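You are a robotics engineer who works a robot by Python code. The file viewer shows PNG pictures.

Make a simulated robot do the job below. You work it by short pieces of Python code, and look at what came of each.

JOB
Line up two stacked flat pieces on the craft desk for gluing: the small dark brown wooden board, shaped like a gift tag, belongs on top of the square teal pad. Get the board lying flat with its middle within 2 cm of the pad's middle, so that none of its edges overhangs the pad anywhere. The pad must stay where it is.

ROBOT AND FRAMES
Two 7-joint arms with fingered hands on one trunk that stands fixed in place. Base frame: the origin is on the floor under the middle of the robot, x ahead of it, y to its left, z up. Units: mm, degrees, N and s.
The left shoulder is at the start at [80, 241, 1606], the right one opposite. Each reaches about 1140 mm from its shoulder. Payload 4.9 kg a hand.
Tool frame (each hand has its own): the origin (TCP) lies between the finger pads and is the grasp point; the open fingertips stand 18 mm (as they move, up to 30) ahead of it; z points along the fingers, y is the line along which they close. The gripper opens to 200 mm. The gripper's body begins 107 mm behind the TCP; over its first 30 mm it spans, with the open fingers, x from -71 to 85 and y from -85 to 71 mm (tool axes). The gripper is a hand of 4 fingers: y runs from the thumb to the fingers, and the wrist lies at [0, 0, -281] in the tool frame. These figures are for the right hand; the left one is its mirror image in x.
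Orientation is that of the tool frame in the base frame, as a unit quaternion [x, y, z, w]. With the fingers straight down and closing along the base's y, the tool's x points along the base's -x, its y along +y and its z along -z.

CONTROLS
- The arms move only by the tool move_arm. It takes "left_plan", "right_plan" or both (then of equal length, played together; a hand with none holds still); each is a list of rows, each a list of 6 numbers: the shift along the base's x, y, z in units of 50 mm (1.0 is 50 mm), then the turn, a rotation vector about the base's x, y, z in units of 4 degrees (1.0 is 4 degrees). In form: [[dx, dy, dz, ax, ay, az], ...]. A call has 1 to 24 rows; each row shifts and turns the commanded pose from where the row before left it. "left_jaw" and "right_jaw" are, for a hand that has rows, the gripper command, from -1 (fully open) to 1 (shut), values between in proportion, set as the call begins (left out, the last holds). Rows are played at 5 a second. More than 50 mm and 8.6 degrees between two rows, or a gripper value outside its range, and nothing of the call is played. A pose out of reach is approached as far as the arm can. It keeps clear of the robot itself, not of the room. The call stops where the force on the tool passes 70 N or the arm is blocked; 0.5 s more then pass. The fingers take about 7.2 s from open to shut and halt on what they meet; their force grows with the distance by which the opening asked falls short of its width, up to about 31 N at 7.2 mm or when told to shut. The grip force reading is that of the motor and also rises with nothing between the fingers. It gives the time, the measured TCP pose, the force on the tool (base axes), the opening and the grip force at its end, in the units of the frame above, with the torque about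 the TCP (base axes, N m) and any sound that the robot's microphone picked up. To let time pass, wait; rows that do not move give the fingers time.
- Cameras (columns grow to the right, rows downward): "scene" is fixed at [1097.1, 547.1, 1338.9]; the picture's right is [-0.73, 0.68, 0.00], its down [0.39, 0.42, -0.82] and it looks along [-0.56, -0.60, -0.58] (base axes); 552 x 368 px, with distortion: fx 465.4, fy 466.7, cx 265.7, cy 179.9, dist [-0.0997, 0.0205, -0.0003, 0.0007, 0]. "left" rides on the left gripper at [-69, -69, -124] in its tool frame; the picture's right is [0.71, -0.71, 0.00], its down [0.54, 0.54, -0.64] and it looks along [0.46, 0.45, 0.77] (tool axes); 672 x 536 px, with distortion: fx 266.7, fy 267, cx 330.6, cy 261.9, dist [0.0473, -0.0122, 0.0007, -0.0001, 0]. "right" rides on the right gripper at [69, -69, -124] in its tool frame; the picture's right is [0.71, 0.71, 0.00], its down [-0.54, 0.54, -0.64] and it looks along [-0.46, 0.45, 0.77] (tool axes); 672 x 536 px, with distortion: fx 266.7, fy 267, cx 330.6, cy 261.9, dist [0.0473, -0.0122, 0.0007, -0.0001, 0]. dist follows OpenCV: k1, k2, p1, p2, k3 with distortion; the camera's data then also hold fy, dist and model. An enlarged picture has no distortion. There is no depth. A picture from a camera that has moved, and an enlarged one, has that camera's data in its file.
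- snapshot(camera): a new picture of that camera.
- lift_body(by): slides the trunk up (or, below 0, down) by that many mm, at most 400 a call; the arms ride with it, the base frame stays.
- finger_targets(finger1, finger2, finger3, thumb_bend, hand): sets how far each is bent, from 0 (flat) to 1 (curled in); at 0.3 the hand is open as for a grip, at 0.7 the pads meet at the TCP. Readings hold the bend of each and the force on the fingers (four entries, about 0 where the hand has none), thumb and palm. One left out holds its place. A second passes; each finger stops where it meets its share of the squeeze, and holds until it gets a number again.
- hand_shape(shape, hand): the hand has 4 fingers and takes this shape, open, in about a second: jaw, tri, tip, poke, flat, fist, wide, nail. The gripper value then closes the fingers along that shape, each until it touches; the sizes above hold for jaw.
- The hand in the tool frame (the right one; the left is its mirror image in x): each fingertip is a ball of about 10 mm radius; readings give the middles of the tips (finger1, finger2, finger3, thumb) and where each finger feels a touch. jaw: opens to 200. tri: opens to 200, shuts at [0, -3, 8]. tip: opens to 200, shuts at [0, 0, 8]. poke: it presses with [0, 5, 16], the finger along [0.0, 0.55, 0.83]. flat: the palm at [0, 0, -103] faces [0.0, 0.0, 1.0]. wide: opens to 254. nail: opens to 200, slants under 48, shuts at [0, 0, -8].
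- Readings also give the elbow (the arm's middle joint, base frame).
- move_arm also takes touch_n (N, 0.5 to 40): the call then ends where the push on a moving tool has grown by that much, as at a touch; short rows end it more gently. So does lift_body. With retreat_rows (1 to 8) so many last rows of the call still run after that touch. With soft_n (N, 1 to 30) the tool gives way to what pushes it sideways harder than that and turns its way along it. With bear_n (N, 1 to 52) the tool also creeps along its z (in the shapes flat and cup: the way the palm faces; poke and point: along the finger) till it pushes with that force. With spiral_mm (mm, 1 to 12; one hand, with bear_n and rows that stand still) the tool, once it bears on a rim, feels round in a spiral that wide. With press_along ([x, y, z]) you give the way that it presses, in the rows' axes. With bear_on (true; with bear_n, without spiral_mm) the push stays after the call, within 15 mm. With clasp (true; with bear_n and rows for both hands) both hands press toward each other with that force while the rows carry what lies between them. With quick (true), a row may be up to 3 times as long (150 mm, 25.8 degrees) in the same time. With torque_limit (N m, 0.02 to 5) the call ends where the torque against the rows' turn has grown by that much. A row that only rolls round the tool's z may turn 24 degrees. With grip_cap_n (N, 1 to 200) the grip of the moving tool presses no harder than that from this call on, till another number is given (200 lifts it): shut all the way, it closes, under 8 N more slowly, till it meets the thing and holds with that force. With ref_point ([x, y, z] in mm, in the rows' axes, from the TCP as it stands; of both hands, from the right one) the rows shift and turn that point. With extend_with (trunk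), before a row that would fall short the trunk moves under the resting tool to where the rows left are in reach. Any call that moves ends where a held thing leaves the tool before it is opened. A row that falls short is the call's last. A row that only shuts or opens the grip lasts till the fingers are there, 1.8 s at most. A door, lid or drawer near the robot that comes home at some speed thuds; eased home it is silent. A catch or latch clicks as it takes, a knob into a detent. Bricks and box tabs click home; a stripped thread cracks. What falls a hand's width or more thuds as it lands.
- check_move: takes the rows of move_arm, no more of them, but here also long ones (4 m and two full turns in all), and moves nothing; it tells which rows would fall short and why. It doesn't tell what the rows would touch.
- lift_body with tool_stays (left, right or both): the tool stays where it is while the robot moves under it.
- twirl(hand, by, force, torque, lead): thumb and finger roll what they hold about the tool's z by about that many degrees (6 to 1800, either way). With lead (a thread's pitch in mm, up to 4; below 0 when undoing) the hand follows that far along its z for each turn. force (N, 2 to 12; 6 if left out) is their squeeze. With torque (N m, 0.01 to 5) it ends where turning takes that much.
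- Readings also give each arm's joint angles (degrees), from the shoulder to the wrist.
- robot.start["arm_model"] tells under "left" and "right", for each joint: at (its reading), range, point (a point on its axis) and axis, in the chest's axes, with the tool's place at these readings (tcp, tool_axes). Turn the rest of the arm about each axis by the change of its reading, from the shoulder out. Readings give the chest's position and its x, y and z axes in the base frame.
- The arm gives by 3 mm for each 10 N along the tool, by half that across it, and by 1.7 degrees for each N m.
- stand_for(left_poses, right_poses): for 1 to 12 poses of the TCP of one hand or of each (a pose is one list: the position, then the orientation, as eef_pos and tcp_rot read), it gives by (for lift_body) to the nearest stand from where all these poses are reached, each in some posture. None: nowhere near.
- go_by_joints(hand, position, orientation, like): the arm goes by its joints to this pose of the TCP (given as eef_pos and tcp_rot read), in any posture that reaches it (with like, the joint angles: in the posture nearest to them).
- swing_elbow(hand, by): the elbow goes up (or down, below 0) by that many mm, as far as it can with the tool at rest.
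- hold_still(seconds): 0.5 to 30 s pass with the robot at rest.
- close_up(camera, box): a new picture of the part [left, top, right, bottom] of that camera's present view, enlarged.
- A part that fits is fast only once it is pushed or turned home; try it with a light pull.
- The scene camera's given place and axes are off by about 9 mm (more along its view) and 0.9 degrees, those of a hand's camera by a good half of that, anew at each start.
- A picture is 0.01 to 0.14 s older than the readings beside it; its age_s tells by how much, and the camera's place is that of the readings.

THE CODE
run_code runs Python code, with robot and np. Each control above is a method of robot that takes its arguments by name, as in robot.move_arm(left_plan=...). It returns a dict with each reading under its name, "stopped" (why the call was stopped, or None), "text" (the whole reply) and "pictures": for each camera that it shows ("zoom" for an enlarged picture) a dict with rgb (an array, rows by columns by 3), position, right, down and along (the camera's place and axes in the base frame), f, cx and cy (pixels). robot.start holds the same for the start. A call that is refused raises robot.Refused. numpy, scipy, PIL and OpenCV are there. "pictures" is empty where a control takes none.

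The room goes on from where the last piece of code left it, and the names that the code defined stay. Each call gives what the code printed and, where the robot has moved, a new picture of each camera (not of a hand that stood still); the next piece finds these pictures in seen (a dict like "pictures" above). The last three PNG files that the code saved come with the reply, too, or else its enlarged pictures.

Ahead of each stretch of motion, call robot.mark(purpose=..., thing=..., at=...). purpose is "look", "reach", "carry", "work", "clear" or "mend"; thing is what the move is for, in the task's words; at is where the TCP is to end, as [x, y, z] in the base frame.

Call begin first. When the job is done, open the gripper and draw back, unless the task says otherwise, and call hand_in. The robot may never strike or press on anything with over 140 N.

Request:
begin()

```text
The code runs in /workdir/runs/start0.
time: 0.0
left_eef_pos: [575.7, 278.1, 1006.1]
left_tcp_rot: [0.0, 1.0, 0.0, 0.001]
left_ft_force: [0.3, -0.1, 0.1]
left_moment: [0.04, 0.04, -0.02]
left_opening: 200.1
left_grasp_force: 0.0
left_shape: jaw
left_bend: [0.3, 0.3, 0.3, 0.3]
left_finger forces: [0.0, 0.0, 0.1, 0.1, 0.1, 0.0]
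left_fingertips: [[-110.1, -0.8, 8.3], [0.4, 109.3, 7.5], [110.4, 0.5, 8.5], [-0.2, -110.0, 8.3]]
left_joint angles: [0.0, 7.2, 4.8, 105.6, -0.6, -112.7, 85.0]
left_elbow: [178.6, 246.9, 1168.4]
right_eef_pos: [561.1, -171.9, 1021.9]
right_tcp_rot: [0.0, 1.0, 0.0, 0.0]
right_ft_force: [-0.1, 0.2, 0.6]
right_moment: [0.01, 0.02, 0.03]
right_opening: 200.0
right_grasp_force: 0.0
right_shape: jaw
right_bend: [0.3, 0.3, 0.3, 0.3]
right_finger forces: [0.0, 0.0, 0.0, 0.1, 0.0, 0.1]
right_fingertips: [[109.4, -0.8, 8.1], [0.1, 109.0, 7.8], [-109.1, 0.4, 7.9], [0.1, -109.3, 8.0]]
right_joint angles: [-1.2, 6.5, -7.6, 108.7, 0.9, -115.0, -80.8]
right_elbow: [171.7, -232.9, 1168.1]
trunk travel left (down, up): [-623.0, 217.0]
chest position: [5.5, -0.1, 1605.3]
chest axes: [[1.0, 0.0, -0.0032], [0.0, 1.0, -0.0002], [0.0032, 0.0002, 1.0]]
at 0 s; pictures: scene, right, left
```

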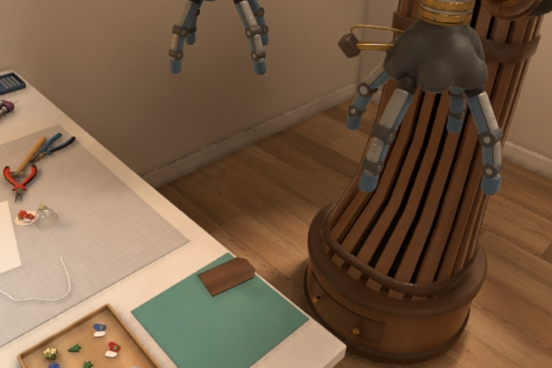

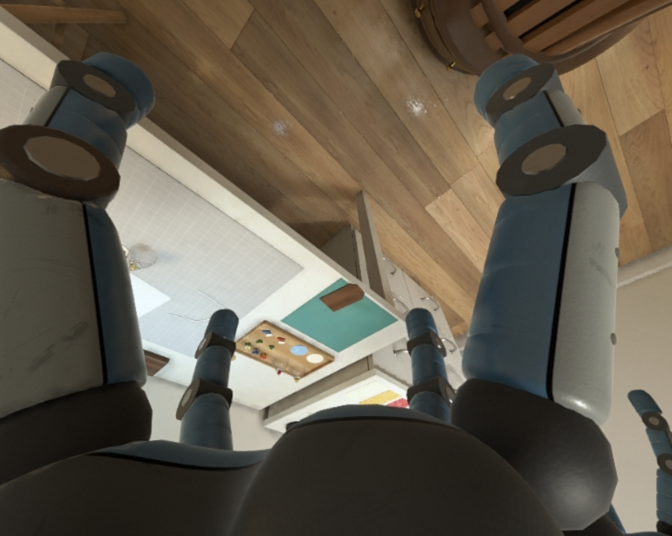

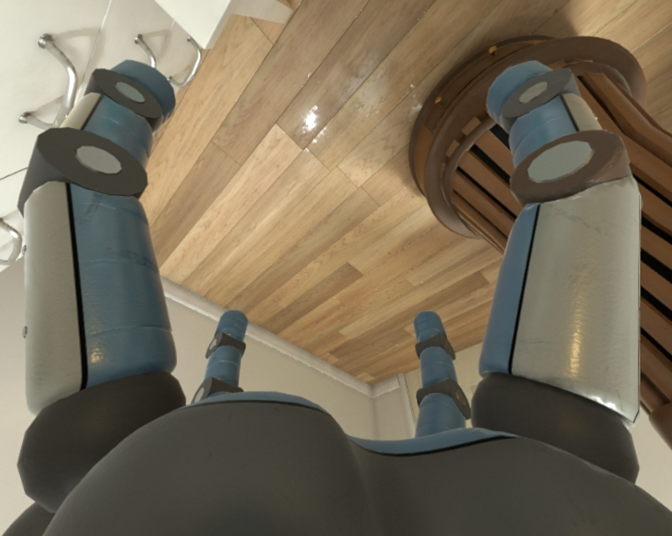

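```python
import numpy as np, cv2
from PIL import Image
print(robot.start.keys())
for k,p in robot.start['pictures'].items():
    print(k,{a:b for a,b in p.items() if a!='rgb'})
z1=robot.close_up(camera='scene',box=[120,230,330,368])
z2=robot.close_up(camera='scene',box=[180,245,272,306])
z3=robot.close_up(camera='right',box=[270,260,410,372])
for i,z in enumerate([z1,z2,z3]):
    p=z['pictures']['zoom']; print({a:b for a,b in p.items() if a!='rgb'},p['rgb'].shape)
    Image.fromarray(p['rgb']).save(f'z{i+1}.png')
print(robot.start['arm_model'])
```

```text
dict_keys(['stopped', 'text', 'time', 'left_eef_pos', 'left_tcp_rot', 'left_ft_force', 'left_moment', 'left_opening', 'left_grasp_force', 'left_shape', 'left_bend', 'left_finger forces', 'left_fingertips', 'left_joint angles', 'left_elbow', 'right_eef_pos', 'right_tcp_rot', 'right_ft_force', 'right_moment', 'right_opening', 'right_grasp_force', 'right_shape', 'right_bend', 'right_finger forces', 'right_fingertips', 'right_joint angles', 'right_elbow', 'trunk travel left (down, up)', 'chest position', 'chest axes', 'pictures', 'arm_model'])
scene {'position': array([1097.1,  547.1, 1338.9]), 'right': array([-0.7318,  0.6815,  0.    ]), 'down': array([ 0.394 ,  0.4231, -0.816 ]), 'along': array([-0.5561, -0.5971, -0.5781]), 'f': 465.4, 'cx': 265.7, 'cy': 179.9, 'fy': 466.7, 'dist': array([-0.0997,  0.0205, -0.0003,  0.0007,  0.    ]), 'model': 'radial', 'age_s': 0.116}
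right {'position': array([ 492.3, -242.1, 1144.5]), 'right': array([-0.7071,  0.7071,  0.0018]), 'down': array([0.5437, 0.5419, 0.6409]), 'along': array([ 0.4522,  0.4541, -0.7676]), 'f': 266.7, 'cx': 330.6, 'cy': 261.9, 'fy': 267.0, 'dist': array([ 0.0473, -0.0122,  0.0007, -0.0001,  0.    ]), 'model': 'radial', 'age_s': 0.029}
left {'position': array([ 644.9,  210.8, 1129.3]), 'right': array([-0.7062, -0.708 ,  0.0011]), 'down': array([-0.5411,  0.5409,  0.644 ]), 'along': array([-0.4565,  0.4542, -0.765 ]), 'f': 266.7, 'cx': 330.6, 'cy': 261.9, 'fy': 267.0, 'dist': array([ 0.0473, -0.0122,  0.0007, -0.0001,  0.    ]), 'model': 'radial', 'age_s': 0.037}
{'position': array([1097.1,  547.1, 1338.9]), 'right': array([-0.7318,  0.6815,  0.    ]), 'down': array([ 0.394 ,  0.4231, -0.816 ]), 'along': array([-0.5561, -0.5971, -0.5781]), 'f': 1194.3, 'cx': 384.1, 'cy': -125.5, 'age_s': 0.116} (372, 552, 3)
{'position': array([1097.1,  547.1, 1338.9]), 'right': array([-0.7318,  0.6815,  0.    ]), 'down': array([ 0.394 ,  0.4231, -0.816 ]), 'along': array([-0.5561, -0.5971, -0.5781]), 'f': 2760.8, 'cx': 514.4, 'cy': -383.9, 'age_s': 0.116} (372, 552, 3)
{'position': array([ 492.3, -242.1, 1144.5]), 'right': array([-0.7071,  0.7071,  0.0018]), 'down': array([0.5437, 0.5419, 0.6409]), 'along': array([ 0.4522,  0.4541, -0.7676]), 'f': 1284.6, 'cx': 291.0, 'cy': 10.6, 'age_s': 0.029} (538, 672, 3)
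{'left': {'at': [0.01, 7.21, 4.79, 105.61, -0.64, -112.66, 85.0], 'range': [[-107.0, 107.0], [-66.0, 124.0], [-147.0, 147.0], [2.0, 147.0], [-164.0, 164.0], [-115.0, 115.0], [-172.0, 172.0]], 'point': [[74.4, 240.5, 110.8], [74.8, 240.5, 0.4], [92.1, 240.6, -132.6], [173.3, 244.1, -437.7], [310.6, 255.7, -424.2], [568.0, 278.2, -314.6], [568.4, 278.3, -384.6]], 'axis': [[-0.0032, -0.0002, 1.0], [0.0001, -1.0, -0.0002], [-0.1288, -0.0003, 0.9917], [0.0829, -0.9965, 0.0105], [-0.9171, -0.0804, -0.3904], [0.0872, -0.9962, 0.0003], [-0.0056, -0.0002, 1.0]], 'slides': [False, False, False, False, False, False, False], 'tcp': [569.6, 278.3, -595.4], 'tool_axes': [[-1.0, 0.0, -0.0056], [0.0, 1.0, 0.0002], [0.0056, 0.0002, -1.0]]}, 'right': {'at': [-1.24, 6.49, -7.57, 108.73, 0.92, -115.04, -80.84], 'range': [[-107.0, 107.0], [-66.0, 124.0], [-147.0, 147.0], [2.0, 147.0], [-164.0, 164.0], [-115.0, 115.0], [-172.0, 172.0]], 'point': [[74.4, -241.4, 110.6], [74.8, -241.3, 0.3], [90.4, -241.0, -132.9], [167.4, -233.8, -439.1], [302.9, -212.6, -419.9], [553.3, -172.2, -299.7], [553.7, -172.2, -369.7]], 'axis': [[0.0032, 0.0002, -1.0], [0.0216, -0.9998, -0.0002], [0.1163, 0.0027, -0.9932], [0.1523, -0.9882, 0.0152], [0.8922, 0.144, 0.4282], [0.1591, -0.9873, 0.0006], [0.0055, 0.0002, -1.0]], 'slides': [False, False, False, False, False, False, False], 'tcp': [554.8, -172.1, -580.4], 'tool_axes': [[-1.0, 0.0001, -0.0055], [0.0001, 1.0, 0.0002], [0.0055, 0.0002, -1.0]]}}
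at 0 s; pictures: z1.png, z2.png, z3.png
```

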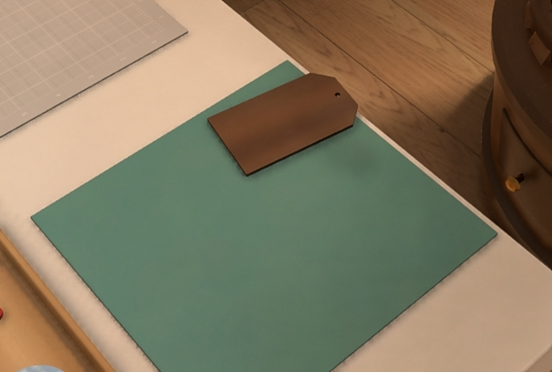

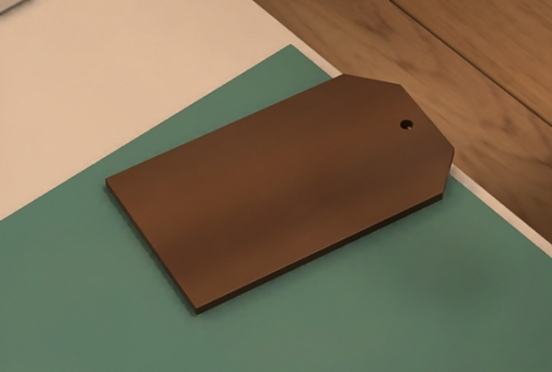

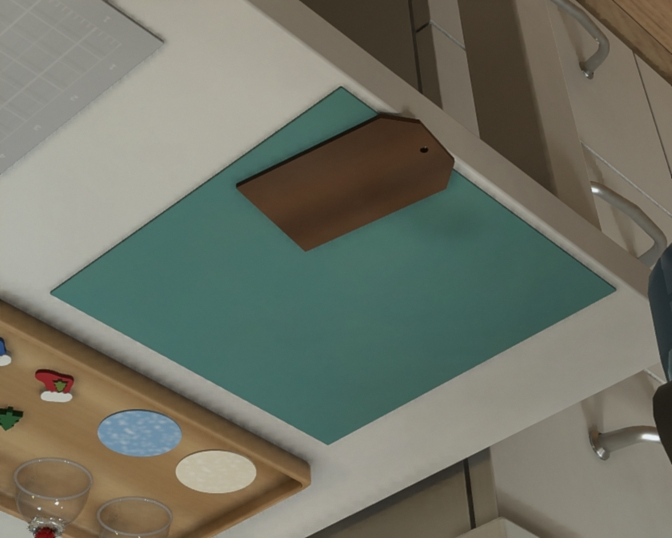

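```python
def ray(p,uv):
    if 'dist' in p:
        K=np.array([[p['f'],0,p['cx']],[0,p['fy'],p['cy']],[0,0,1]])
        x,y=cv2.undistortPoints(np.array([[uv]],float),K,np.array(p['dist']))[0,0]
    else:
        x=(uv[0]-p['cx'])/p['f']; y=(uv[1]-p['cy'])/p['f']
    d=p['right']*x+p['down']*y+p['along']
    return np.array(p['position']),d/np.linalg.norm(d)
def tri(rs):
    A=np.zeros((3,3));b=np.zeros(3)
    for o,d in rs:
        M=np.eye(3)-np.outer(d,d);A+=M;b+=M@o
    X=np.linalg.solve(A,b)
    return X,[np.linalg.norm(np.cross(X-o,d)) for o,d in rs]
def onz(p,uv,z):
    o,d=ray(p,uv);return o+d*(z-o[2])/d[2]
def proj(p,X):
    v=np.array(X,float)-p['position'];c=np.array([v@p['right'],v@p['down'],v@p['along']])
    if 'dist' in p:
        K=np.array([[p['f'],0,p['cx']],[0,p['fy'],p['cy']],[0,0,1]])
        return cv2.projectPoints(c[None],np.zeros(3),np.zeros(3),K,np.array(p['dist']))[0][0,0]
    return np.array([c[0]/c[2]*p['f']+p['cx'],c[1]/c[2]*p['f']+p['cy']])
np.set_printoptions(precision=1,suppress=True)
P1,P2,P3=[z['pictures']['zoom'] for z in (z1,z2,z3)]
for a,b in [((289,60),(342,86)),((497,235),(616,290)),((31,217),(51,292)),((188,32),(164,42))]:
    print(tri([ray(P1,a),ray(P3,b)]))
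for a,b in zip([(106,179), (197,309), (442,194), (454,151), (402,86), (343,74),(406,125)],[(237,186), (306,250), (447,188), (454,160), (417,120), (379,114),(424,150)]):
    print(tri([ray(P2,a),ray(P3,b)]))
z4=robot.close_up(camera='right',box=[310,270,375,322])
z5=robot.close_up(camera='scene',box=[0,150,360,368])
```

```text
(array([735.3,  46. , 743.4]), [np.float64(9.466885419869433), np.float64(9.466885419869458)])
(array([738.1, 248.7, 740.5]), [np.float64(9.303434993483656), np.float64(9.303434993483469)])
(array([935. ,  43.1, 742.6]), [np.float64(7.3134766500889565), np.float64(7.313476650089112)])
(array([769.6, -26.1, 744.4]), [np.float64(8.472490878748198), np.float64(8.472490878748191)])
(array([810.4,  54. , 746.5]), [np.float64(8.40732394595115), np.float64(8.407323945951275)])
(array([820.6, 109.5, 745.5]), [np.float64(8.701834881409033), np.float64(8.701834881409003)])
(array([744.6, 124.9, 745.8]), [np.float64(9.09726649423378), np.float64(9.097266494233716)])
(array([730.7, 114.1, 745. ]), [np.float64(9.413077574319042), np.float64(9.413077574319175)])
(array([724.9,  83.3, 745.3]), [np.float64(10.053438872790338), np.float64(10.053438872790377)])
(array([734.2,  67.9, 745.8]), [np.float64(9.405724431206204), np.float64(9.405724431206279)])
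(array([734.9,  97.9, 746.7]), [np.float64(9.217506716761804), np.float64(9.217506716761992)])
at 0 s; pictures: 005_zoom.png, 006_zoom.png
```

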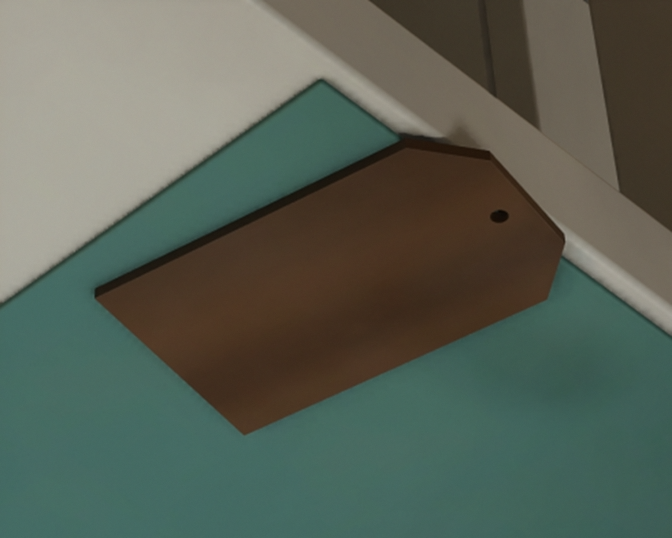

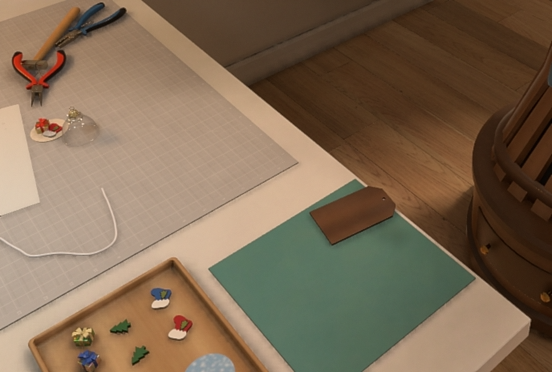

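```python
from scipy.spatial.transform import Rotation as Rot
S=robot.start
def tips(r,h):
    return Rot.from_quat(r[h+'_tcp_rot']).apply(np.array(r[h+'_fingertips']))+np.array(r[h+'_eef_pos'])
TL,TR=tips(S,'left'),tips(S,'right')
print(TL,TR)
sc=S['pictures']['scene']
print([proj(sc,t) for t in TL],[proj(sc,t) for t in TR])
Za=robot.close_up(camera='scene',box=[155,10,285,96])['pictures']['zoom']
Zb=robot.close_up(camera='scene',box=[335,90,515,210])['pictures']['zoom']
def draw(p,pts,name,r=10,scale=2):
    im=cv2.resize(np.ascontiguousarray(p['rgb']),None,fx=scale,fy=scale,interpolation=cv2.INTER_CUBIC)
    for t in pts:
        uv=proj(p,t);d=(t-p['position'])@p['along']
        if d<=0: continue
        c=tuple(int(round(((x+.5)*scale-.5)*16)) for x in uv)
        if max(abs(c[0]),abs(c[1]))>1e6: continue
        cv2.circle(im,c,int(r*p['f']/d*scale*16),(255,255,0),1,cv2.LINE_AA,4)
        print(name,(uv+.5)*scale-.5)
    Image.fromarray(im).save(name)
draw(Za,TR,'a.png');draw(Zb,TL,'b.png');draw(S['pictures']['right'],list(TR)+list(TL),'c.png')
```

```text
[[685.8 277.3 998. ]
 [575.3 387.4 998.6]
 [465.3 278.6 997.4]
 [575.9 168.1 997.8]] [[ 451.7 -172.7 1013.8]
 [ 561.   -62.9 1014.1]
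 [ 670.2 -171.5 1014. ]
 [ 561.  -281.2 1013.9]]
[array([358.2, 181.4]), array([479.6, 183.4]), array([446.2, 125.6]), array([345.7, 123. ])] [array([257.1,  40.8]), array([253. ,  68.4]), array([170.1,  67.9]), array([185. ,  40.5])]
a.png [869.  275.9]
a.png [834.7 509.8]
a.png [136.2 501.4]
a.png [260.3 269. ]
b.png [138.2 562.6]
b.png [875.5 574.8]
b.png [670.4 229.8]
b.png [ 64.4 218.2]
c.png [1037.  194.]
c.png [858.9 653.4]
c.png [469.1 654.4]
c.png [291.9 197.6]
c.png [951.5 893.7]
c.png [1153.9  898.4]
c.png [1301.2  811.5]
c.png [1037.6  808. ]
at 0 s; pictures: a.png, b.png, c.png
```

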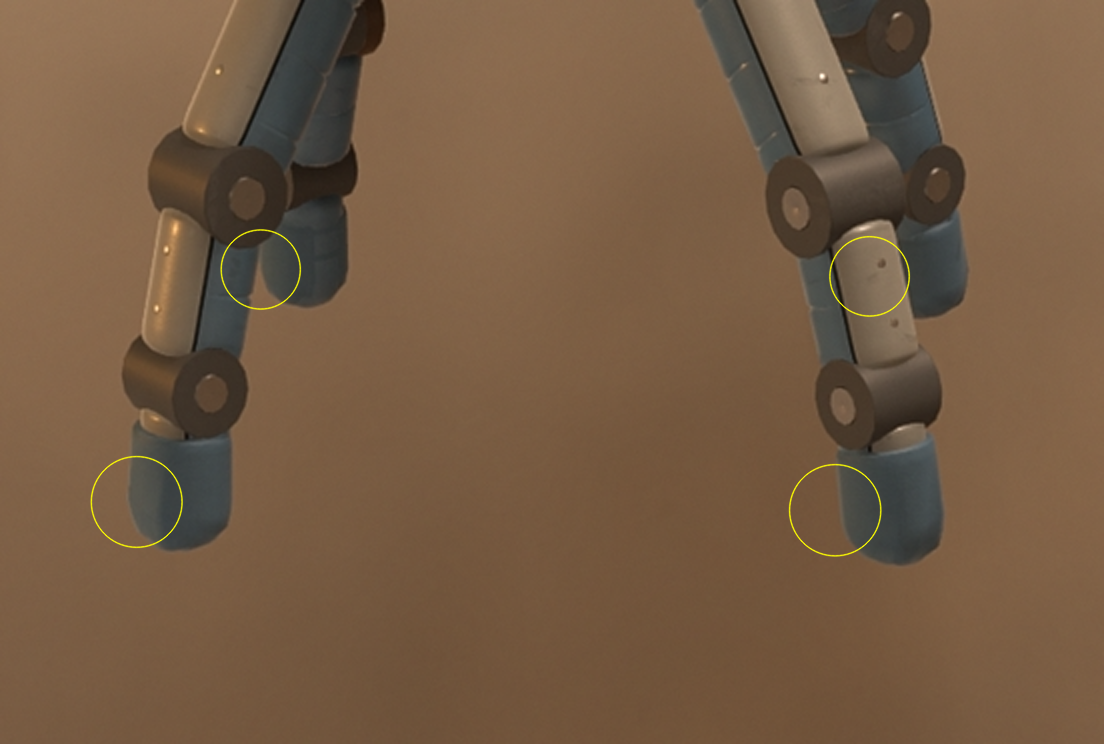

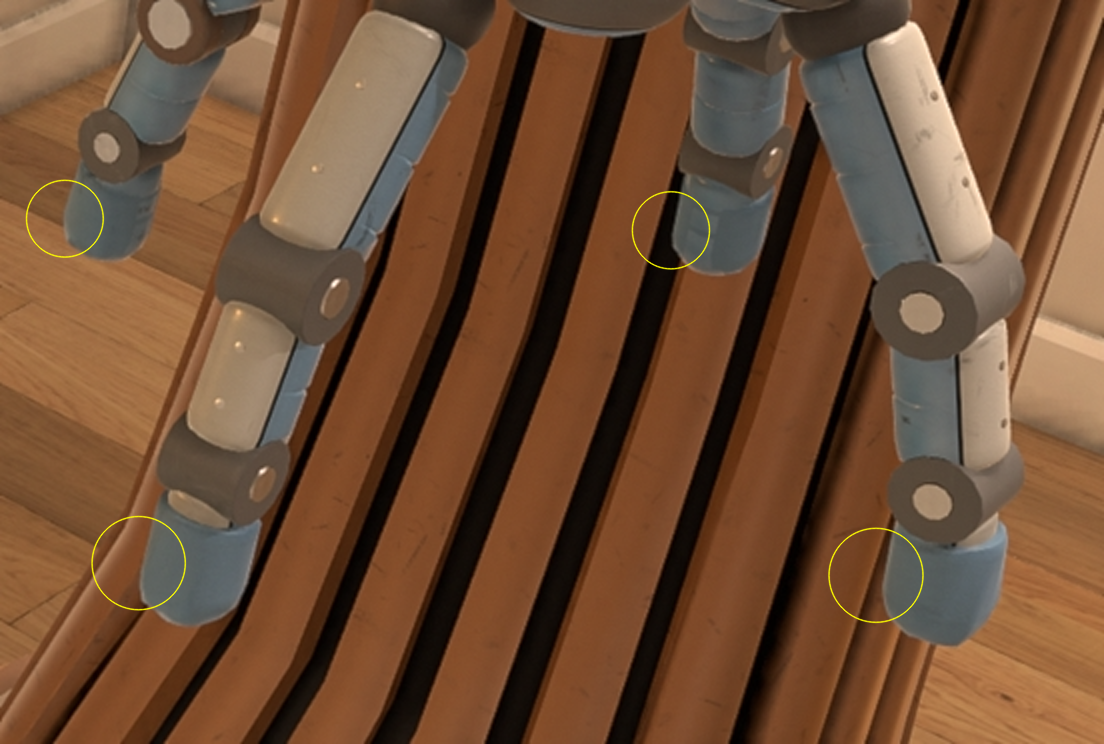

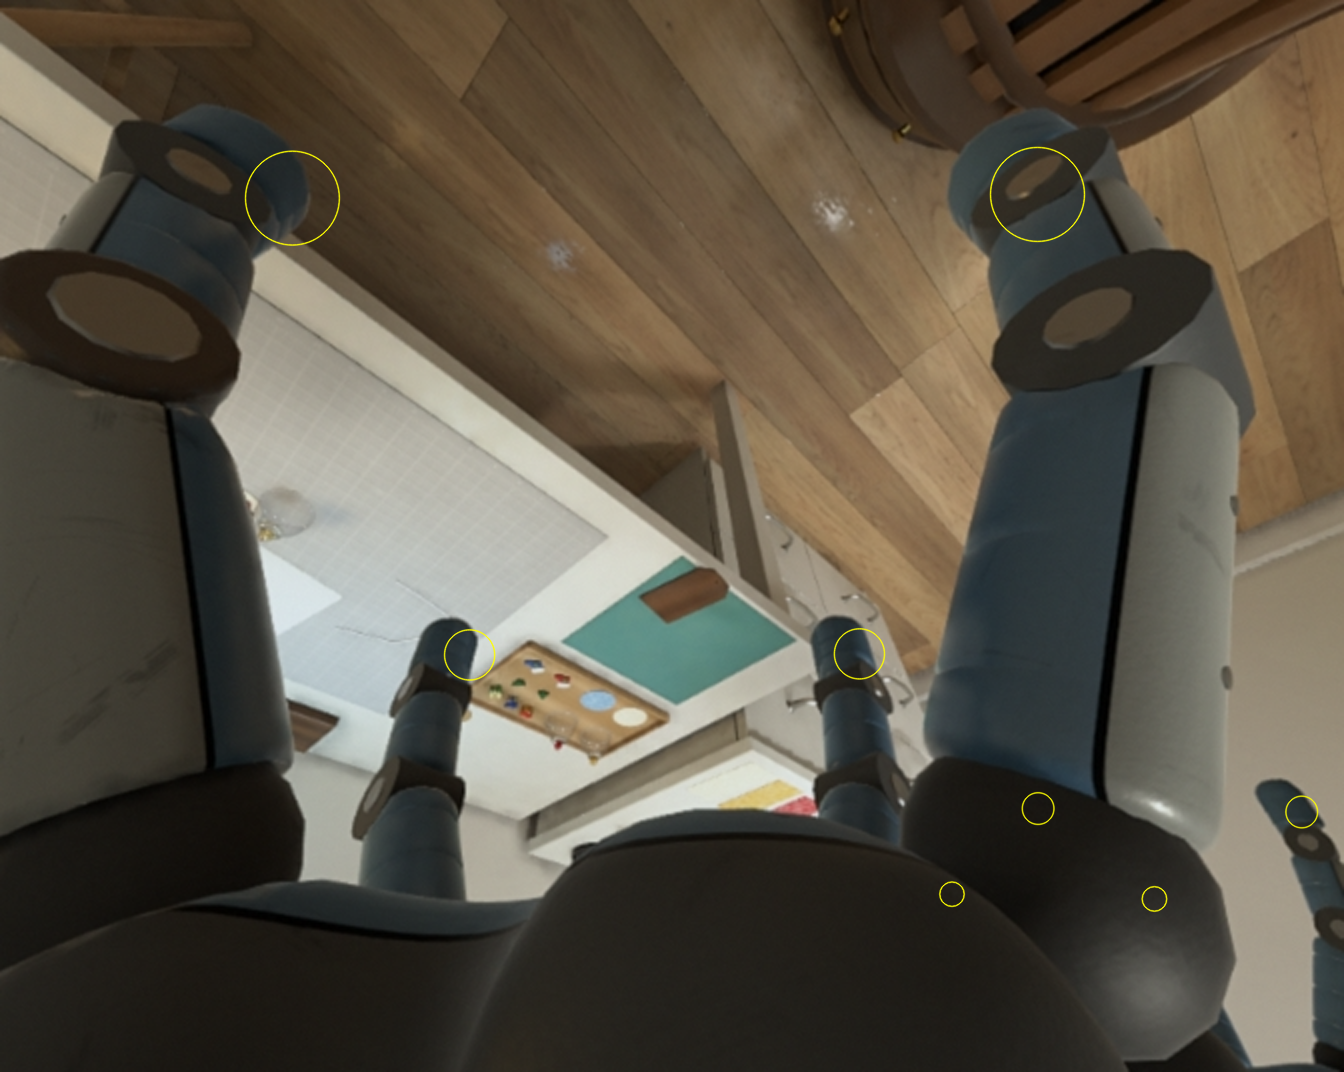

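```python
from scipy.optimize import least_squares
def corr(p,e):
    q=dict(p);B=np.array([p['right'],p['down'],p['along']]).T
    B2=B@Rot.from_rotvec(np.radians(e[3:])).as_matrix()
    q['position']=np.array(p['position'])+B@e[:3];q['right'],q['down'],q['along']=B2.T
    return q
h=lambda u:((u[0]+.5)/2-.5,(u[1]+.5)/2-.5)
rc=S['pictures']['right']
known=[('s',Za,TR[i],h(u),1.0) for i,u in enumerate([(927,275),(892,515),(180,500),(304,263)])]
known+=[('s',Zb,TL[i],h(u),1.0) for i,u in enumerate([(192,574),(940,590),(716,232),(106,218)])]
known+=[('r',rc,TR[i],h(u),s) for i,(u,s) in enumerate([((1010,165),2.5),((838,642),1.2),((448,645),1.2),((245,172),2.5)])]
known+=[('r',rc,TL[1],h((1279,798)),2.5)]
pairs=[(P1,a,P3,b) for a,b in [((289,60),(342,86)),((497,235),(616,290)),((31,217),(51,292)),((188,32),(164,42))]]
pairs+=[(P2,a,P3,b) for a,b in zip([(106,179), (197,309), (442,194), (454,151), (402,86), (343,74),(406,125)],[(237,186), (306,250), (447,188), (454,161), (417,123), (379,118),(424,150)])]
def rr(p,X,uv):
    o,d=ray(p,uv);return np.cross(X-o,d)
def res(x):
    E={'s':x[:6],'r':x[6:12]};r=[]
    for c,p,X,uv,s in known:r+=list(rr(corr(p,E[c]),X,uv)/s)
    Xs=[]
    for pa,a,pb,b in pairs:
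        X,_=tri([ray(corr(pa,E['s']),a),ray(corr(pb,E['r']),b)]);Xs.append(X)
        r+=list(rr(corr(pa,E['s']),X,a)/0.5)
    Xs=np.array(Xs);res.X=Xs
    r+=list((Xs[:3,2]-Xs[:3,2].mean())/0.6)
    r+=list(x[:6]/[5,5,9,.55,.55,.55])+list(x[6:12]/[3,3,5,.35,.35,.35])
    return np.array(r)
f=least_squares(res,np.zeros(12),diff_step=None,x_scale=1.0)
np.set_printoptions(precision=2,suppress=True)
print(f.x,f.cost);res(f.x);print(res.X)
ES,ER=f.x[:6],f.x[6:]
zp=res.X[:3,2].mean();zb=res.X[4:,2].mean();print(zp,zb)
pad=np.array([onz(corr(P3,ER),u,zp) for u in [(342,86),(616,290),(329,444),(51,292)]]);print(pad,pad.mean(0))
P5=z5['pictures']['zoom']
print('desk',[onz(corr(P5,ES),u,zp-1) for u in [(529,320),(470,368),(142,0),(350,168)]])
print('tray',[onz(corr(P5,ES),u,zp+12) for u in [(175,258),(278,371)]])
print('thickness',[onz(corr(P2,ES),(197,309),zb)]+[onz(corr(P2,ES),(198,315),zb-t) for t in (2,3,4)])
```

```text
[-15.78 -18.2   -6.59  -1.23  -0.06   1.15  10.41   4.5   10.76  -1.87
  -0.62   3.3 ] 758.9808239246674
[[752.71  52.19 759.91]
 [762.77 251.48 764.7 ]
 [949.93  42.85 758.13]
 [784.25 -19.99 758.13]
 [826.84  57.69 762.85]
 [838.68 112.17 763.89]
 [764.53 129.54 765.08]
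 [750.7  119.47 764.22]
 [744.33  89.78 764.  ]
 [753.08  74.54 764.2 ]
 [753.98 103.17 765.03]]
760.9128735957702 764.182644083706
[[751.8   51.61 760.91]
 [767.28 254.11 760.91]
 [963.69 243.26 760.91]
 [945.83  41.15 760.91]] [857.15 147.53 760.91]
desk [array([755.6 , 319.68, 759.91]), array([834.19, 313.16, 759.91]), array([ 740.91, -540.65,  759.91]), array([746.36,  32.36, 759.91])]
tray [array([972.48,  17.16, 772.91]), array([966.97, 198.76, 772.91])]
thickness [array([838.07, 113.14, 764.18]), array([838.25, 113.52, 762.18]), array([837.8 , 112.82, 761.18]), array([837.35, 112.11, 760.18])]
at 0 s; pictures: none, as the robot has not moved
```

```python
r=res(f.x);print(f.status,f.nfev);print(r[:39].reshape(-1,3));print(r[39:72].reshape(-1,3));print(r[72:])
for c in 'sr':
    def r1(e):
        r=[]
        for cc,p,X,uv,s in known:
            if cc==c:r+=list(rr(corr(p,e),X,uv)/s)
        return np.array(r+list(e/([5,5,9,.55,.55,.55] if c=='s' else [3,3,5,.35,.35,.35])))
    g=least_squares(r1,np.zeros(6));print(c,g.x,g.cost);print(g.fun.reshape(-1,3))
draw(S['pictures']['left'],list(TL),'c.png')
```

```text
2 9
[[ 2.51 -0.68 -3.38]
 [ 0.31 -0.36  0.14]
 [-4.15  1.28  2.63]
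 [-1.55  1.14 -0.25]
 [-1.66 -1.25  2.82]
 [ 1.6  -3.   -1.14]
 [ 1.02 -3.02  0.31]
 [-1.47 -0.57  2.74]
 [ 4.05 -2.12 -2.23]
 [ 3.41 -5.56 -5.45]
 [ 0.45 -0.31  0.5 ]
 [ 3.77  1.23  1.54]
 [-5.92  7.69 30.14]]
[[-0.26 -0.28  0.37]
 [ 2.16  3.81 -3.06]
 [-0.99 -0.62  0.77]
 [-2.64 -1.98  3.24]
 [-0.43 -0.36  0.49]
 [ 1.17  1.13 -1.33]
 [ 0.81  1.06 -1.19]
 [ 0.77  1.04 -1.18]
 [ 0.89  1.12 -1.37]
 [ 0.22  0.26 -0.33]
 [ 0.43  0.54 -0.65]]
[-1.67  6.31 -4.63 -3.16 -3.64 -0.73 -2.23 -0.1   2.1   3.47  1.5   2.15
 -5.35 -1.78  9.42]
s [-4.89 -2.07  6.02 -0.05 -0.42 -0.17] 8.844397131479887
[[ 0.66  0.19 -1.74]
 [ 1.17 -0.53 -0.95]
 [-0.25 -0.27  0.93]
 [-0.81  0.22  0.8 ]
 [ 0.62  0.05 -0.8 ]
 [ 0.55 -0.34 -0.7 ]
 [-0.91  0.11  1.61]
 [-0.89  0.57  0.75]
 [-0.98 -0.41  0.67]
 [-0.09 -0.76 -0.31]]
r [15.84  3.13 11.42 -2.07 -2.68  5.34] 511.97045221396826
[[ 5.44 -2.15 -2.48]
 [ 2.21 -7.4  -8.33]
 [-2.35  0.59 -3.21]
 [ 3.89  3.43  0.71]
 [-6.44  5.36 19.49]
 [ 5.28  1.04  2.28]
 [-5.91 -7.66 15.27]]
c.png [287.76 176.9 ]
c.png [468.7  648.89]
c.png [859.78 647.6 ]
c.png [1046.26  180.37]
at 0 s; pictures: c.png
```

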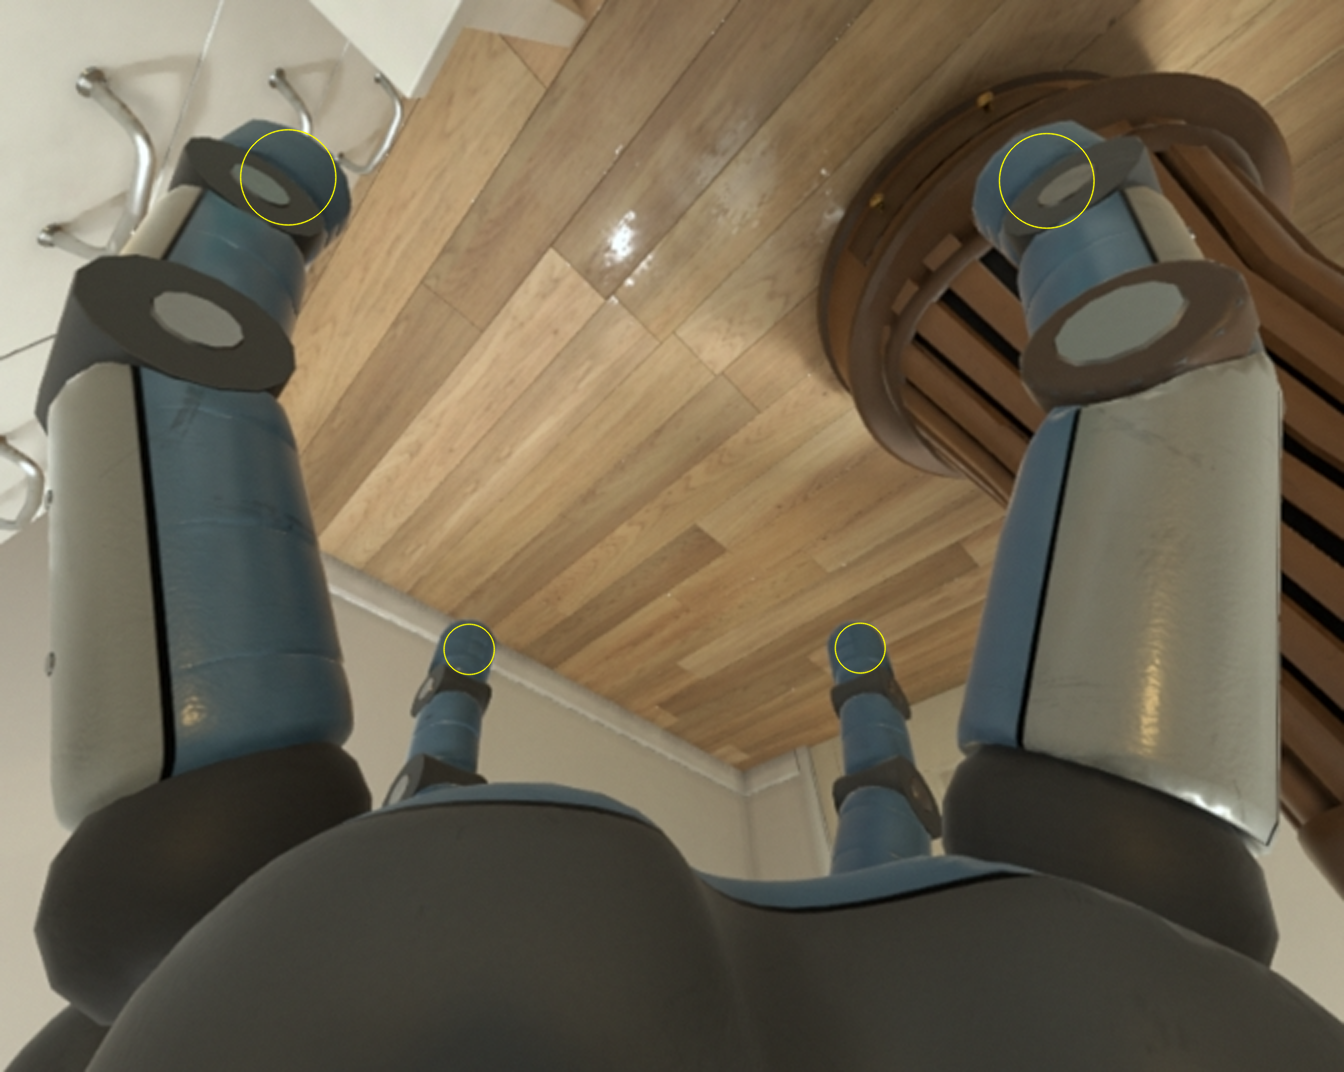

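```python
known[-1]=('r',rc,TL[2],h((1279,798)),2.0)
f=least_squares(res,np.zeros(12))
print(f.x,f.cost);r=res(f.x);print(res.X);print(r[:39].reshape(-1,3))
ES,ER=f.x[:6],f.x[6:]
zp=res.X[:3,2].mean();zb=res.X[4:,2].mean();print(zp,zb)
pad=np.array([onz(corr(P3,ER),u,zp) for u in [(342,86),(616,290),(329,444),(51,292)]]);print(pad,pad.mean(0))
board=res.X[4:10].copy()
def centroid(P):
    x,y=P[:,0],P[:,1];x2,y2=np.roll(x,-1),np.roll(y,-1);c=x*y2-x2*y
    return np.array([((x+x2)*c).sum(),((y+y2)*c).sum()])/(3*c.sum())
print('board centroid',centroid(board),'box mid',(board[0]+board[1]+board[3]+board[4])/4)
print('desk',[onz(corr(P5,ES),u,zp-1) for u in [(529,320),(470,368),(142,0),(350,168)]])
print('tray',[onz(corr(P5,ES),u,zp+12) for u in [(175,258),(278,371)]])
print('thickness',[onz(corr(P2,ES),(197,309),zb)]+[onz(corr(P2,ES),(198,315),zb-t) for t in (2,3,4)])
```

```text
[-4.44 -1.11  6.88  0.02 -0.43 -0.24  6.35  2.46  0.05 -0.47  0.36  0.12] 15.8360069160792
[[737.97  49.27 750.63]
 [738.91 248.22 750.14]
 [936.81  49.2  750.34]
 [772.93 -21.36 750.57]
 [812.8   58.33 753.85]
 [822.4  113.14 753.67]
 [746.53 126.98 754.04]
 [732.95 116.31 753.37]
 [727.87  86.46 753.88]
 [737.43  71.69 754.46]
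 [737.05 100.26 754.6 ]]
[[ 0.6   0.19 -1.63]
 [ 1.25 -0.59 -0.97]
 [ 0.01 -0.38  0.84]
 [-0.73  0.14  0.85]
 [ 0.74  0.03 -0.92]
 [ 0.48 -0.32 -0.59]
 [-1.01  0.18  1.75]
 [-0.85  0.55  0.71]
 [-0.31  0.66  0.41]
 [-0.02 -0.16 -0.22]
 [-0.11 -0.38 -0.33]
 [-0.4   0.02 -0.22]
 [-0.11 -0.07 -0.22]]
750.3693476085504 753.9802237306554
[[738.31  49.34 750.37]
 [738.68 248.03 750.37]
 [935.97 247.69 750.37]
 [936.55  49.26 750.37]] [837.38 148.58 750.37]
board centroid [775.21  93.38] box mid [774.    93.56 753.69]
desk [array([735.38, 316.9 , 749.37]), array([814.95, 312.7 , 749.37]), array([ 734.57, -551.18,  749.37]), array([730.7 ,  28.32, 749.37])]
tray [array([959.16,  22.89, 762.37]), array([950.39, 203.24, 762.37])]
thickness [array([822.56, 113.35, 753.98]), array([822.67, 113.73, 751.98]), array([822.21, 113.  , 750.98]), array([821.74, 112.27, 749.98])]
at 0 s; pictures: none, as the robot has not moved
```

```python
lc=S['pictures']['left'];rcc=corr(rc,ER)
print('cabinet foot',[onz(lc,h(u),0) for u in [(405,102),(312,262)]])
for z in (700,750,850):print('cabinet top if z',z,[onz(rcc,h(u),z) for u in [(750,740),(530,850)]])
print('desk corner in left cam',onz(lc,h((410,96)),750))
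R0=Rot.from_quat([0,1,0,0])
RL=Rot.from_euler('z',45,degrees=True)*R0
RR=Rot.from_rotvec(np.radians(30)*np.array([1,-1,0])/2**.5)*R0
print('right z axis',RR.apply([0,0,1]))
def rows(r,hand,pos,R,n,ease=True):
    p0=np.array(r[hand+'_eef_pos']);dR=(R*Rot.from_quat(r[hand+'_tcp_rot']).inv()).as_rotvec(degrees=True)
    t=np.linspace(0,1,n+1);s=(1-np.cos(np.pi*t))/2 if ease else t
    return [list(map(float,np.r_[(np.array(pos)-p0)*d/50,dR*d/4])) for d in np.diff(s)]
BM=np.array([774.5,93.5]);PM=pad.mean(0)[:2]
off=RR.apply([12.5,-12.5,9]);print(off)
pR=np.r_[BM-off[:2],1022];pL=np.array([835,307,1006.])
print(RL.apply(np.array(S['left_fingertips']))+pL)
lp=rows(S,'left',pL,RL,18);rp=rows(S,'right',pR,RR,18)
print(robot.check_move(left_plan=lp,right_plan=rp)['text'])
print(robot.check_move(left_plan=lp+[[0,0,-.6,0,0,0],[0]*6],right_plan=rp+[[0,0,-.6,0,0,0],[1.3,1.15,0,0,0,0]])['text'])
print(robot.stand_for(left_poses=[[835,307,767]+list(RL.as_quat())],right_poses=[[pR[0],pR[1],780]+list(RR.as_quat()),[pR[0]+63,pR[1]+55,780]+list(RR.as_quat())])['text'])
```

```text
cabinet foot [array([904.37, 541.62,   0.  ]), array([912.74, 891.32,   0.  ])]
cabinet top if z 700 [array([980.23, 468.94, 700.  ]), array([1611.53,  489.75,  700.  ])]
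cabinet top if z 750 [array([925.19, 389.9 , 750.  ]), array([1485.72,  408.37,  750.  ])]
cabinet top if z 850 [array([815.1, 231.8, 850. ]), array([1234.09,  245.61,  850.  ])]
desk corner in left cam [731.37 317.61 750.  ]
right z axis [ 0.35  0.35 -0.87]
[ -7.64  -7.64 -16.63]
[[913.42 384.29 997.7 ]
 [757.43 384.   998.5 ]
 [756.58 229.29 997.5 ]
 [912.92 229.36 997.7 ]]
every row is in reach
left fingertips at the last pose, as now bent (base frame): [[912.0, 385.0, 999.0], [757.0, 385.0, 999.0], [757.0, 230.0, 999.0], [912.0, 230.0, 999.0]]
right fingertips at the last pose, as now bent (base frame): [[683.0, 111.0, 977.0], [777.0, 206.0, 1054.0], [886.0, 97.0, 1054.0], [792.0, 2.0, 976.0]]
every row is in reach
left fingertips at the last pose, as now bent (base frame): [[912.0, 385.0, 969.0], [757.0, 385.0, 969.0], [757.0, 230.0, 969.0], [912.0, 230.0, 969.0]]
right fingertips at the last pose, as now bent (base frame): [[748.0, 169.0, 947.0], [842.0, 263.0, 1024.0], [951.0, 154.0, 1024.0], [857.0, 59.0, 946.0]]
by: -500.0
at 0 s; pictures: scene
```

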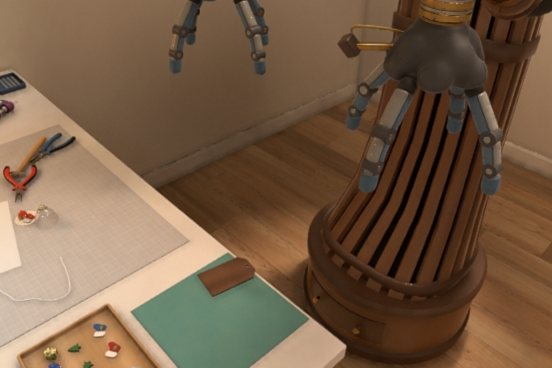

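```python
pts=[np.array([912,385,z],float) for z in (760,880,1000)]+[np.array([757,385,760.])]
q=robot.close_up(camera='right',box=[250,240,480,430])['pictures']['zoom'];draw(corr(q,ER),pts,'a.png',scale=1)
q2=robot.close_up(camera='left',box=[0,0,310,250])['pictures']['zoom'];draw(q2,pts,'b.png',scale=1)
draw(corr(sc,ES),pts,'c.png')
```

```text
a.png [373.7  373.11]
a.png [392.81 502.18]
a.png [417.85 671.26]
a.png [507.04 312.42]
b.png [ -61.71 -148.44]
b.png [-540.16 -280.84]
b.png [-2584.3   -846.48]
b.png [322.96 173.78]
c.png [586.57 926.81]
c.png [595.25 825.91]
c.png [607.14 683.84]
c.png [749.1  764.41]
at 0 s; pictures: a.png, b.png, c.png
```

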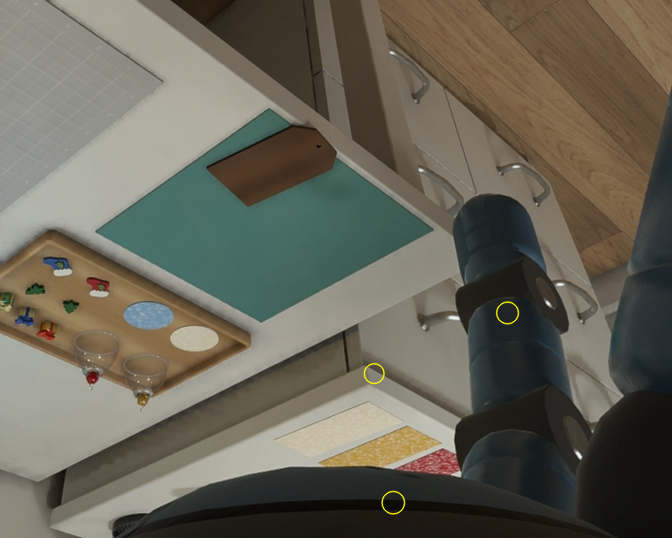

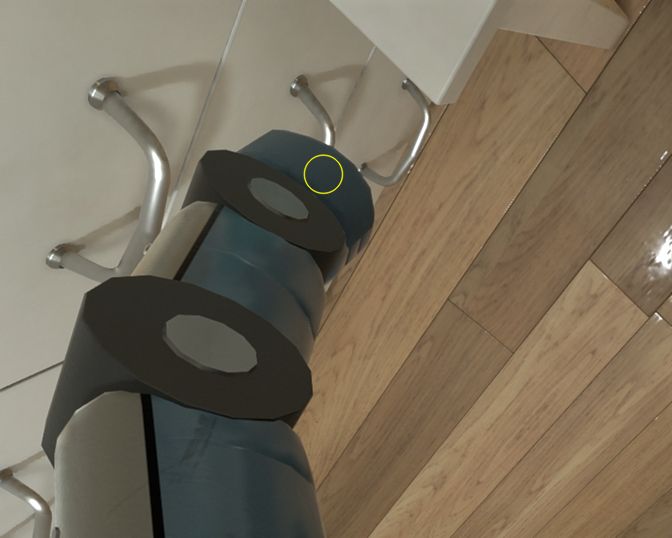

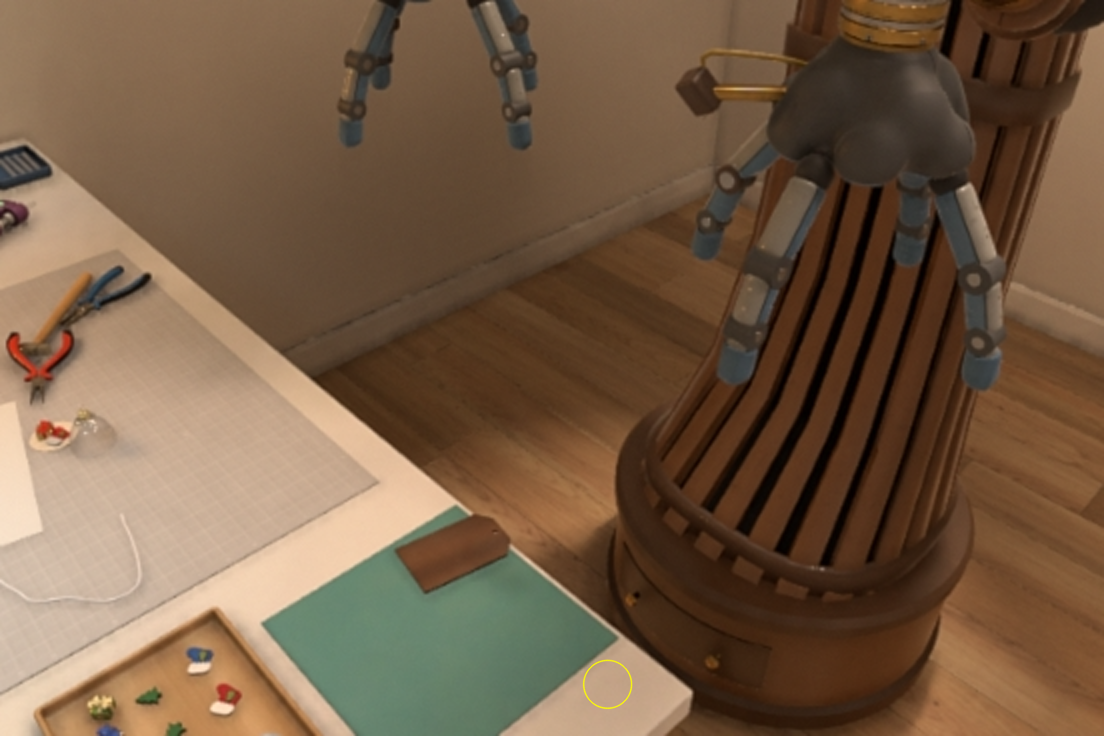

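```python
qc=corr(q,ER)
X,e=tri([ray(qc,(422,320)),ray(q2,(101,92))]);print('handle foot',X,e)
o,d=ray(qc,(363,367))
for x in (X[0],X[0]-15):print('top corner',o+d*(x-o[0])/d[0])
RL=Rot.from_euler('z',51,degrees=True)*R0
ph=np.radians(55)
RR=Rot.from_rotvec(np.radians(33)*np.array([np.sin(ph),-np.cos(ph),0]))*Rot.from_euler('z',10,degrees=True)*R0
def tp(r,z=9):return np.array([[r,0,z],[0,r,z],[-r,0,z],[0,-r,z]],float)
off=RR.apply([12.5,-12.5,9]);pR=np.r_[BM-off[:2],1022];pL=np.array([802,283,1006.])
print(RL.apply(tp(76))+pL);print(RR.apply(tp(25))+pR,pR)
lp=rows(S,'left',pL,RL,20);rp=rows(S,'right',pR,RR,20)
print(robot.check_move(left_plan=lp+[[0,0,-.6,0,0,0]],right_plan=rp+[[0,0,-.6,0,0,0]])['text'])
```

```text
handle foot [901.84 485.29 662.16] [np.float64(0.9837736387250909), np.float64(0.9837736387247614)]
top corner [901.84 353.32 769.2 ]
top corner [886.84 331.89 782.9 ]
[[754.17 223.94 997.  ]
 [742.94 330.83 997.  ]
 [849.83 342.06 997.  ]
 [861.06 235.17 997.  ]]
[[ 760.02  103.64 1004.82]
 [ 777.03  127.93 1024.08]
 [ 805.99  107.65 1024.08]
 [ 788.98   83.36 1004.82]] [ 780.19  101.63 1022.  ]
every row is in reach
left fingertips at the last pose, as now bent (base frame): [[871.0, 369.0, 969.0], [716.0, 353.0, 969.0], [732.0, 198.0, 969.0], [887.0, 214.0, 969.0]]
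right fingertips at the last pose, as now bent (base frame): [[682.0, 96.0, 943.0], [756.0, 202.0, 1027.0], [882.0, 114.0, 1027.0], [808.0, 7.0, 943.0]]
at 0 s; pictures: scene
```

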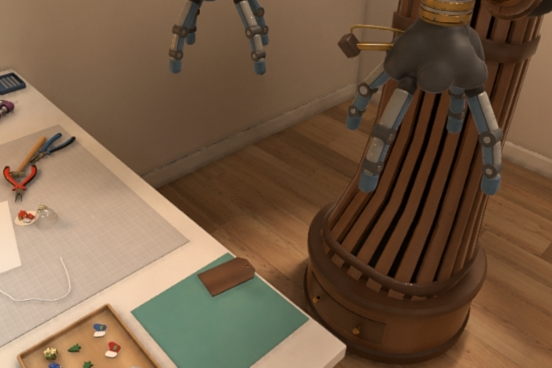

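```python
def show(r):
    print('t',r['time'],'stopped',r['stopped'],'chest',r.get('chest position'))
    for hd in ('left','right'):
        print(hd,r[hd+'_eef_pos'],r[hd+'_tcp_rot'],'F',r[hd+'_ft_force'],'M',r[hd+'_moment'],'open',r[hd+'_opening'],'ff',r[hd+'_finger forces'],'j',r[hd+'_joint angles'])
        print(tips(r,hd).round(1).tolist())
robot.mark(purpose='reach',thing='teal pad (left hand) and wooden board (right hand)',at=[float(pR[0]),float(pR[1]),803.])
r=robot.move_arm(left_plan=lp,right_plan=rp,left_jaw=-0.32,right_jaw=0.7)
show(r)
```

```text
t 5.2 stopped None chest [7.8, 0.9, 1604.7]
left [801.6, 284.7, 1006.8] [-0.432, 0.902, 0.0, -0.001] F [0.0, -0.3, 0.6] M [0.03, -0.01, -0.01] open 132.2 ff [0.0, 0.1, 0.0, 0.0, 0.0, 0.0] j [-3.5, 37.5, 12.8, 61.3, -7.8, -97.9, 133.3]
[[849.0, 344.2, 998.8], [743.2, 331.6, 999.4], [754.4, 226.2, 998.9], [860.6, 236.8, 998.9]]
right [779.9, 102.4, 1022.1] [-0.082, 0.956, 0.216, 0.181] F [-0.6, 0.3, -0.5] M [0.03, 0.03, -0.01] open 30.3 ff [0.1, 0.0, 0.0, 0.1, 0.0, 0.0] j [-12.9, 26.0, -10.3, 75.7, 21.8, -73.1, -77.7]
[[760.4, 103.4, 1006.6], [776.4, 126.6, 1024.5], [804.5, 108.0, 1024.5], [788.3, 83.4, 1005.2]]
at 5 s; pictures: scene, right, left
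```

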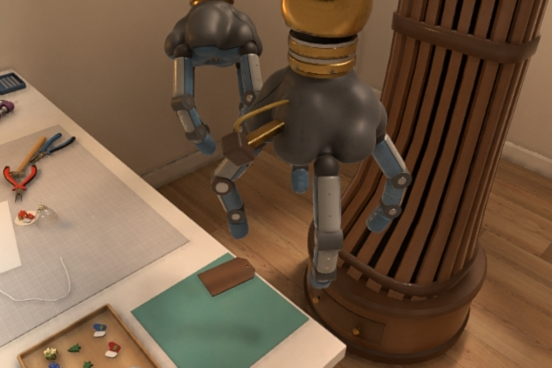

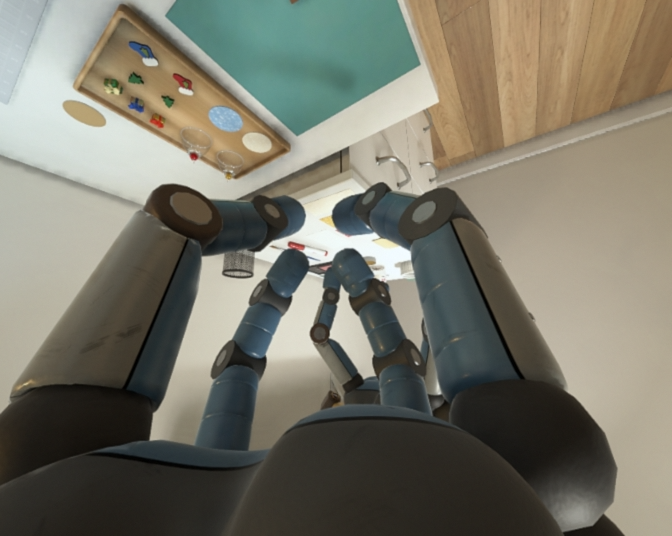

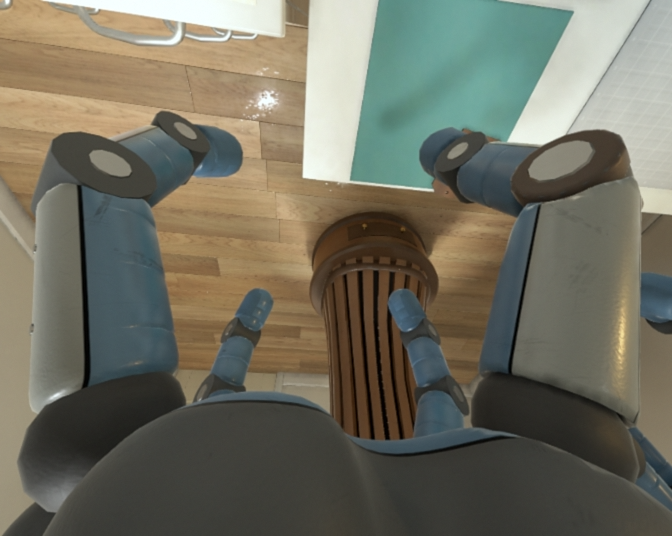

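```python
L=seen['left'];Rr=corr(seen['right'],ER)
print('left: pad',[onz(L,u,750.5) for u in [(351,180),(573,11)]],'desk',onz(L,(303,178),750))
print('right: pad',[onz(Rr,u,750.5) for u in [(420,65),(297,135),(166,15)]])
print('cab',tri([ray(L,(285,31)),ray(Rr,(354,177)),ray(qc,(363,367))]))
print(robot.check_move(left_plan=[[0,0,-.45,0,0,0],[0]*6],right_plan=[[0,0,-.5,0,0,0],[1.26,1.1,0,0,0,0]])['text'])
```

```text
left: pad [array([739.26, 249.33, 750.5 ]), array([935.75,  54.4 , 750.5 ])] desk [734.46 319.54 750.  ]
right: pad [array([741.18, 250.84, 750.5 ]), array([938.66, 248.26, 750.5 ]), array([938.89,  50.48, 750.5 ])]
cab (array([891.08, 341.5 , 785.81]), [np.float64(1.7827851661483523), np.float64(8.727862792674747), np.float64(7.639850330806807)])
every row is in reach
left fingertips at the last pose, as now bent (base frame): [[849.0, 342.0, 976.0], [742.0, 331.0, 977.0], [754.0, 225.0, 977.0], [860.0, 235.0, 976.0]]
right fingertips at the last pose, as now bent (base frame): [[823.0, 158.0, 981.0], [839.0, 181.0, 1000.0], [867.0, 162.0, 1000.0], [851.0, 138.0, 981.0]]
at 5 s; pictures: scene
```

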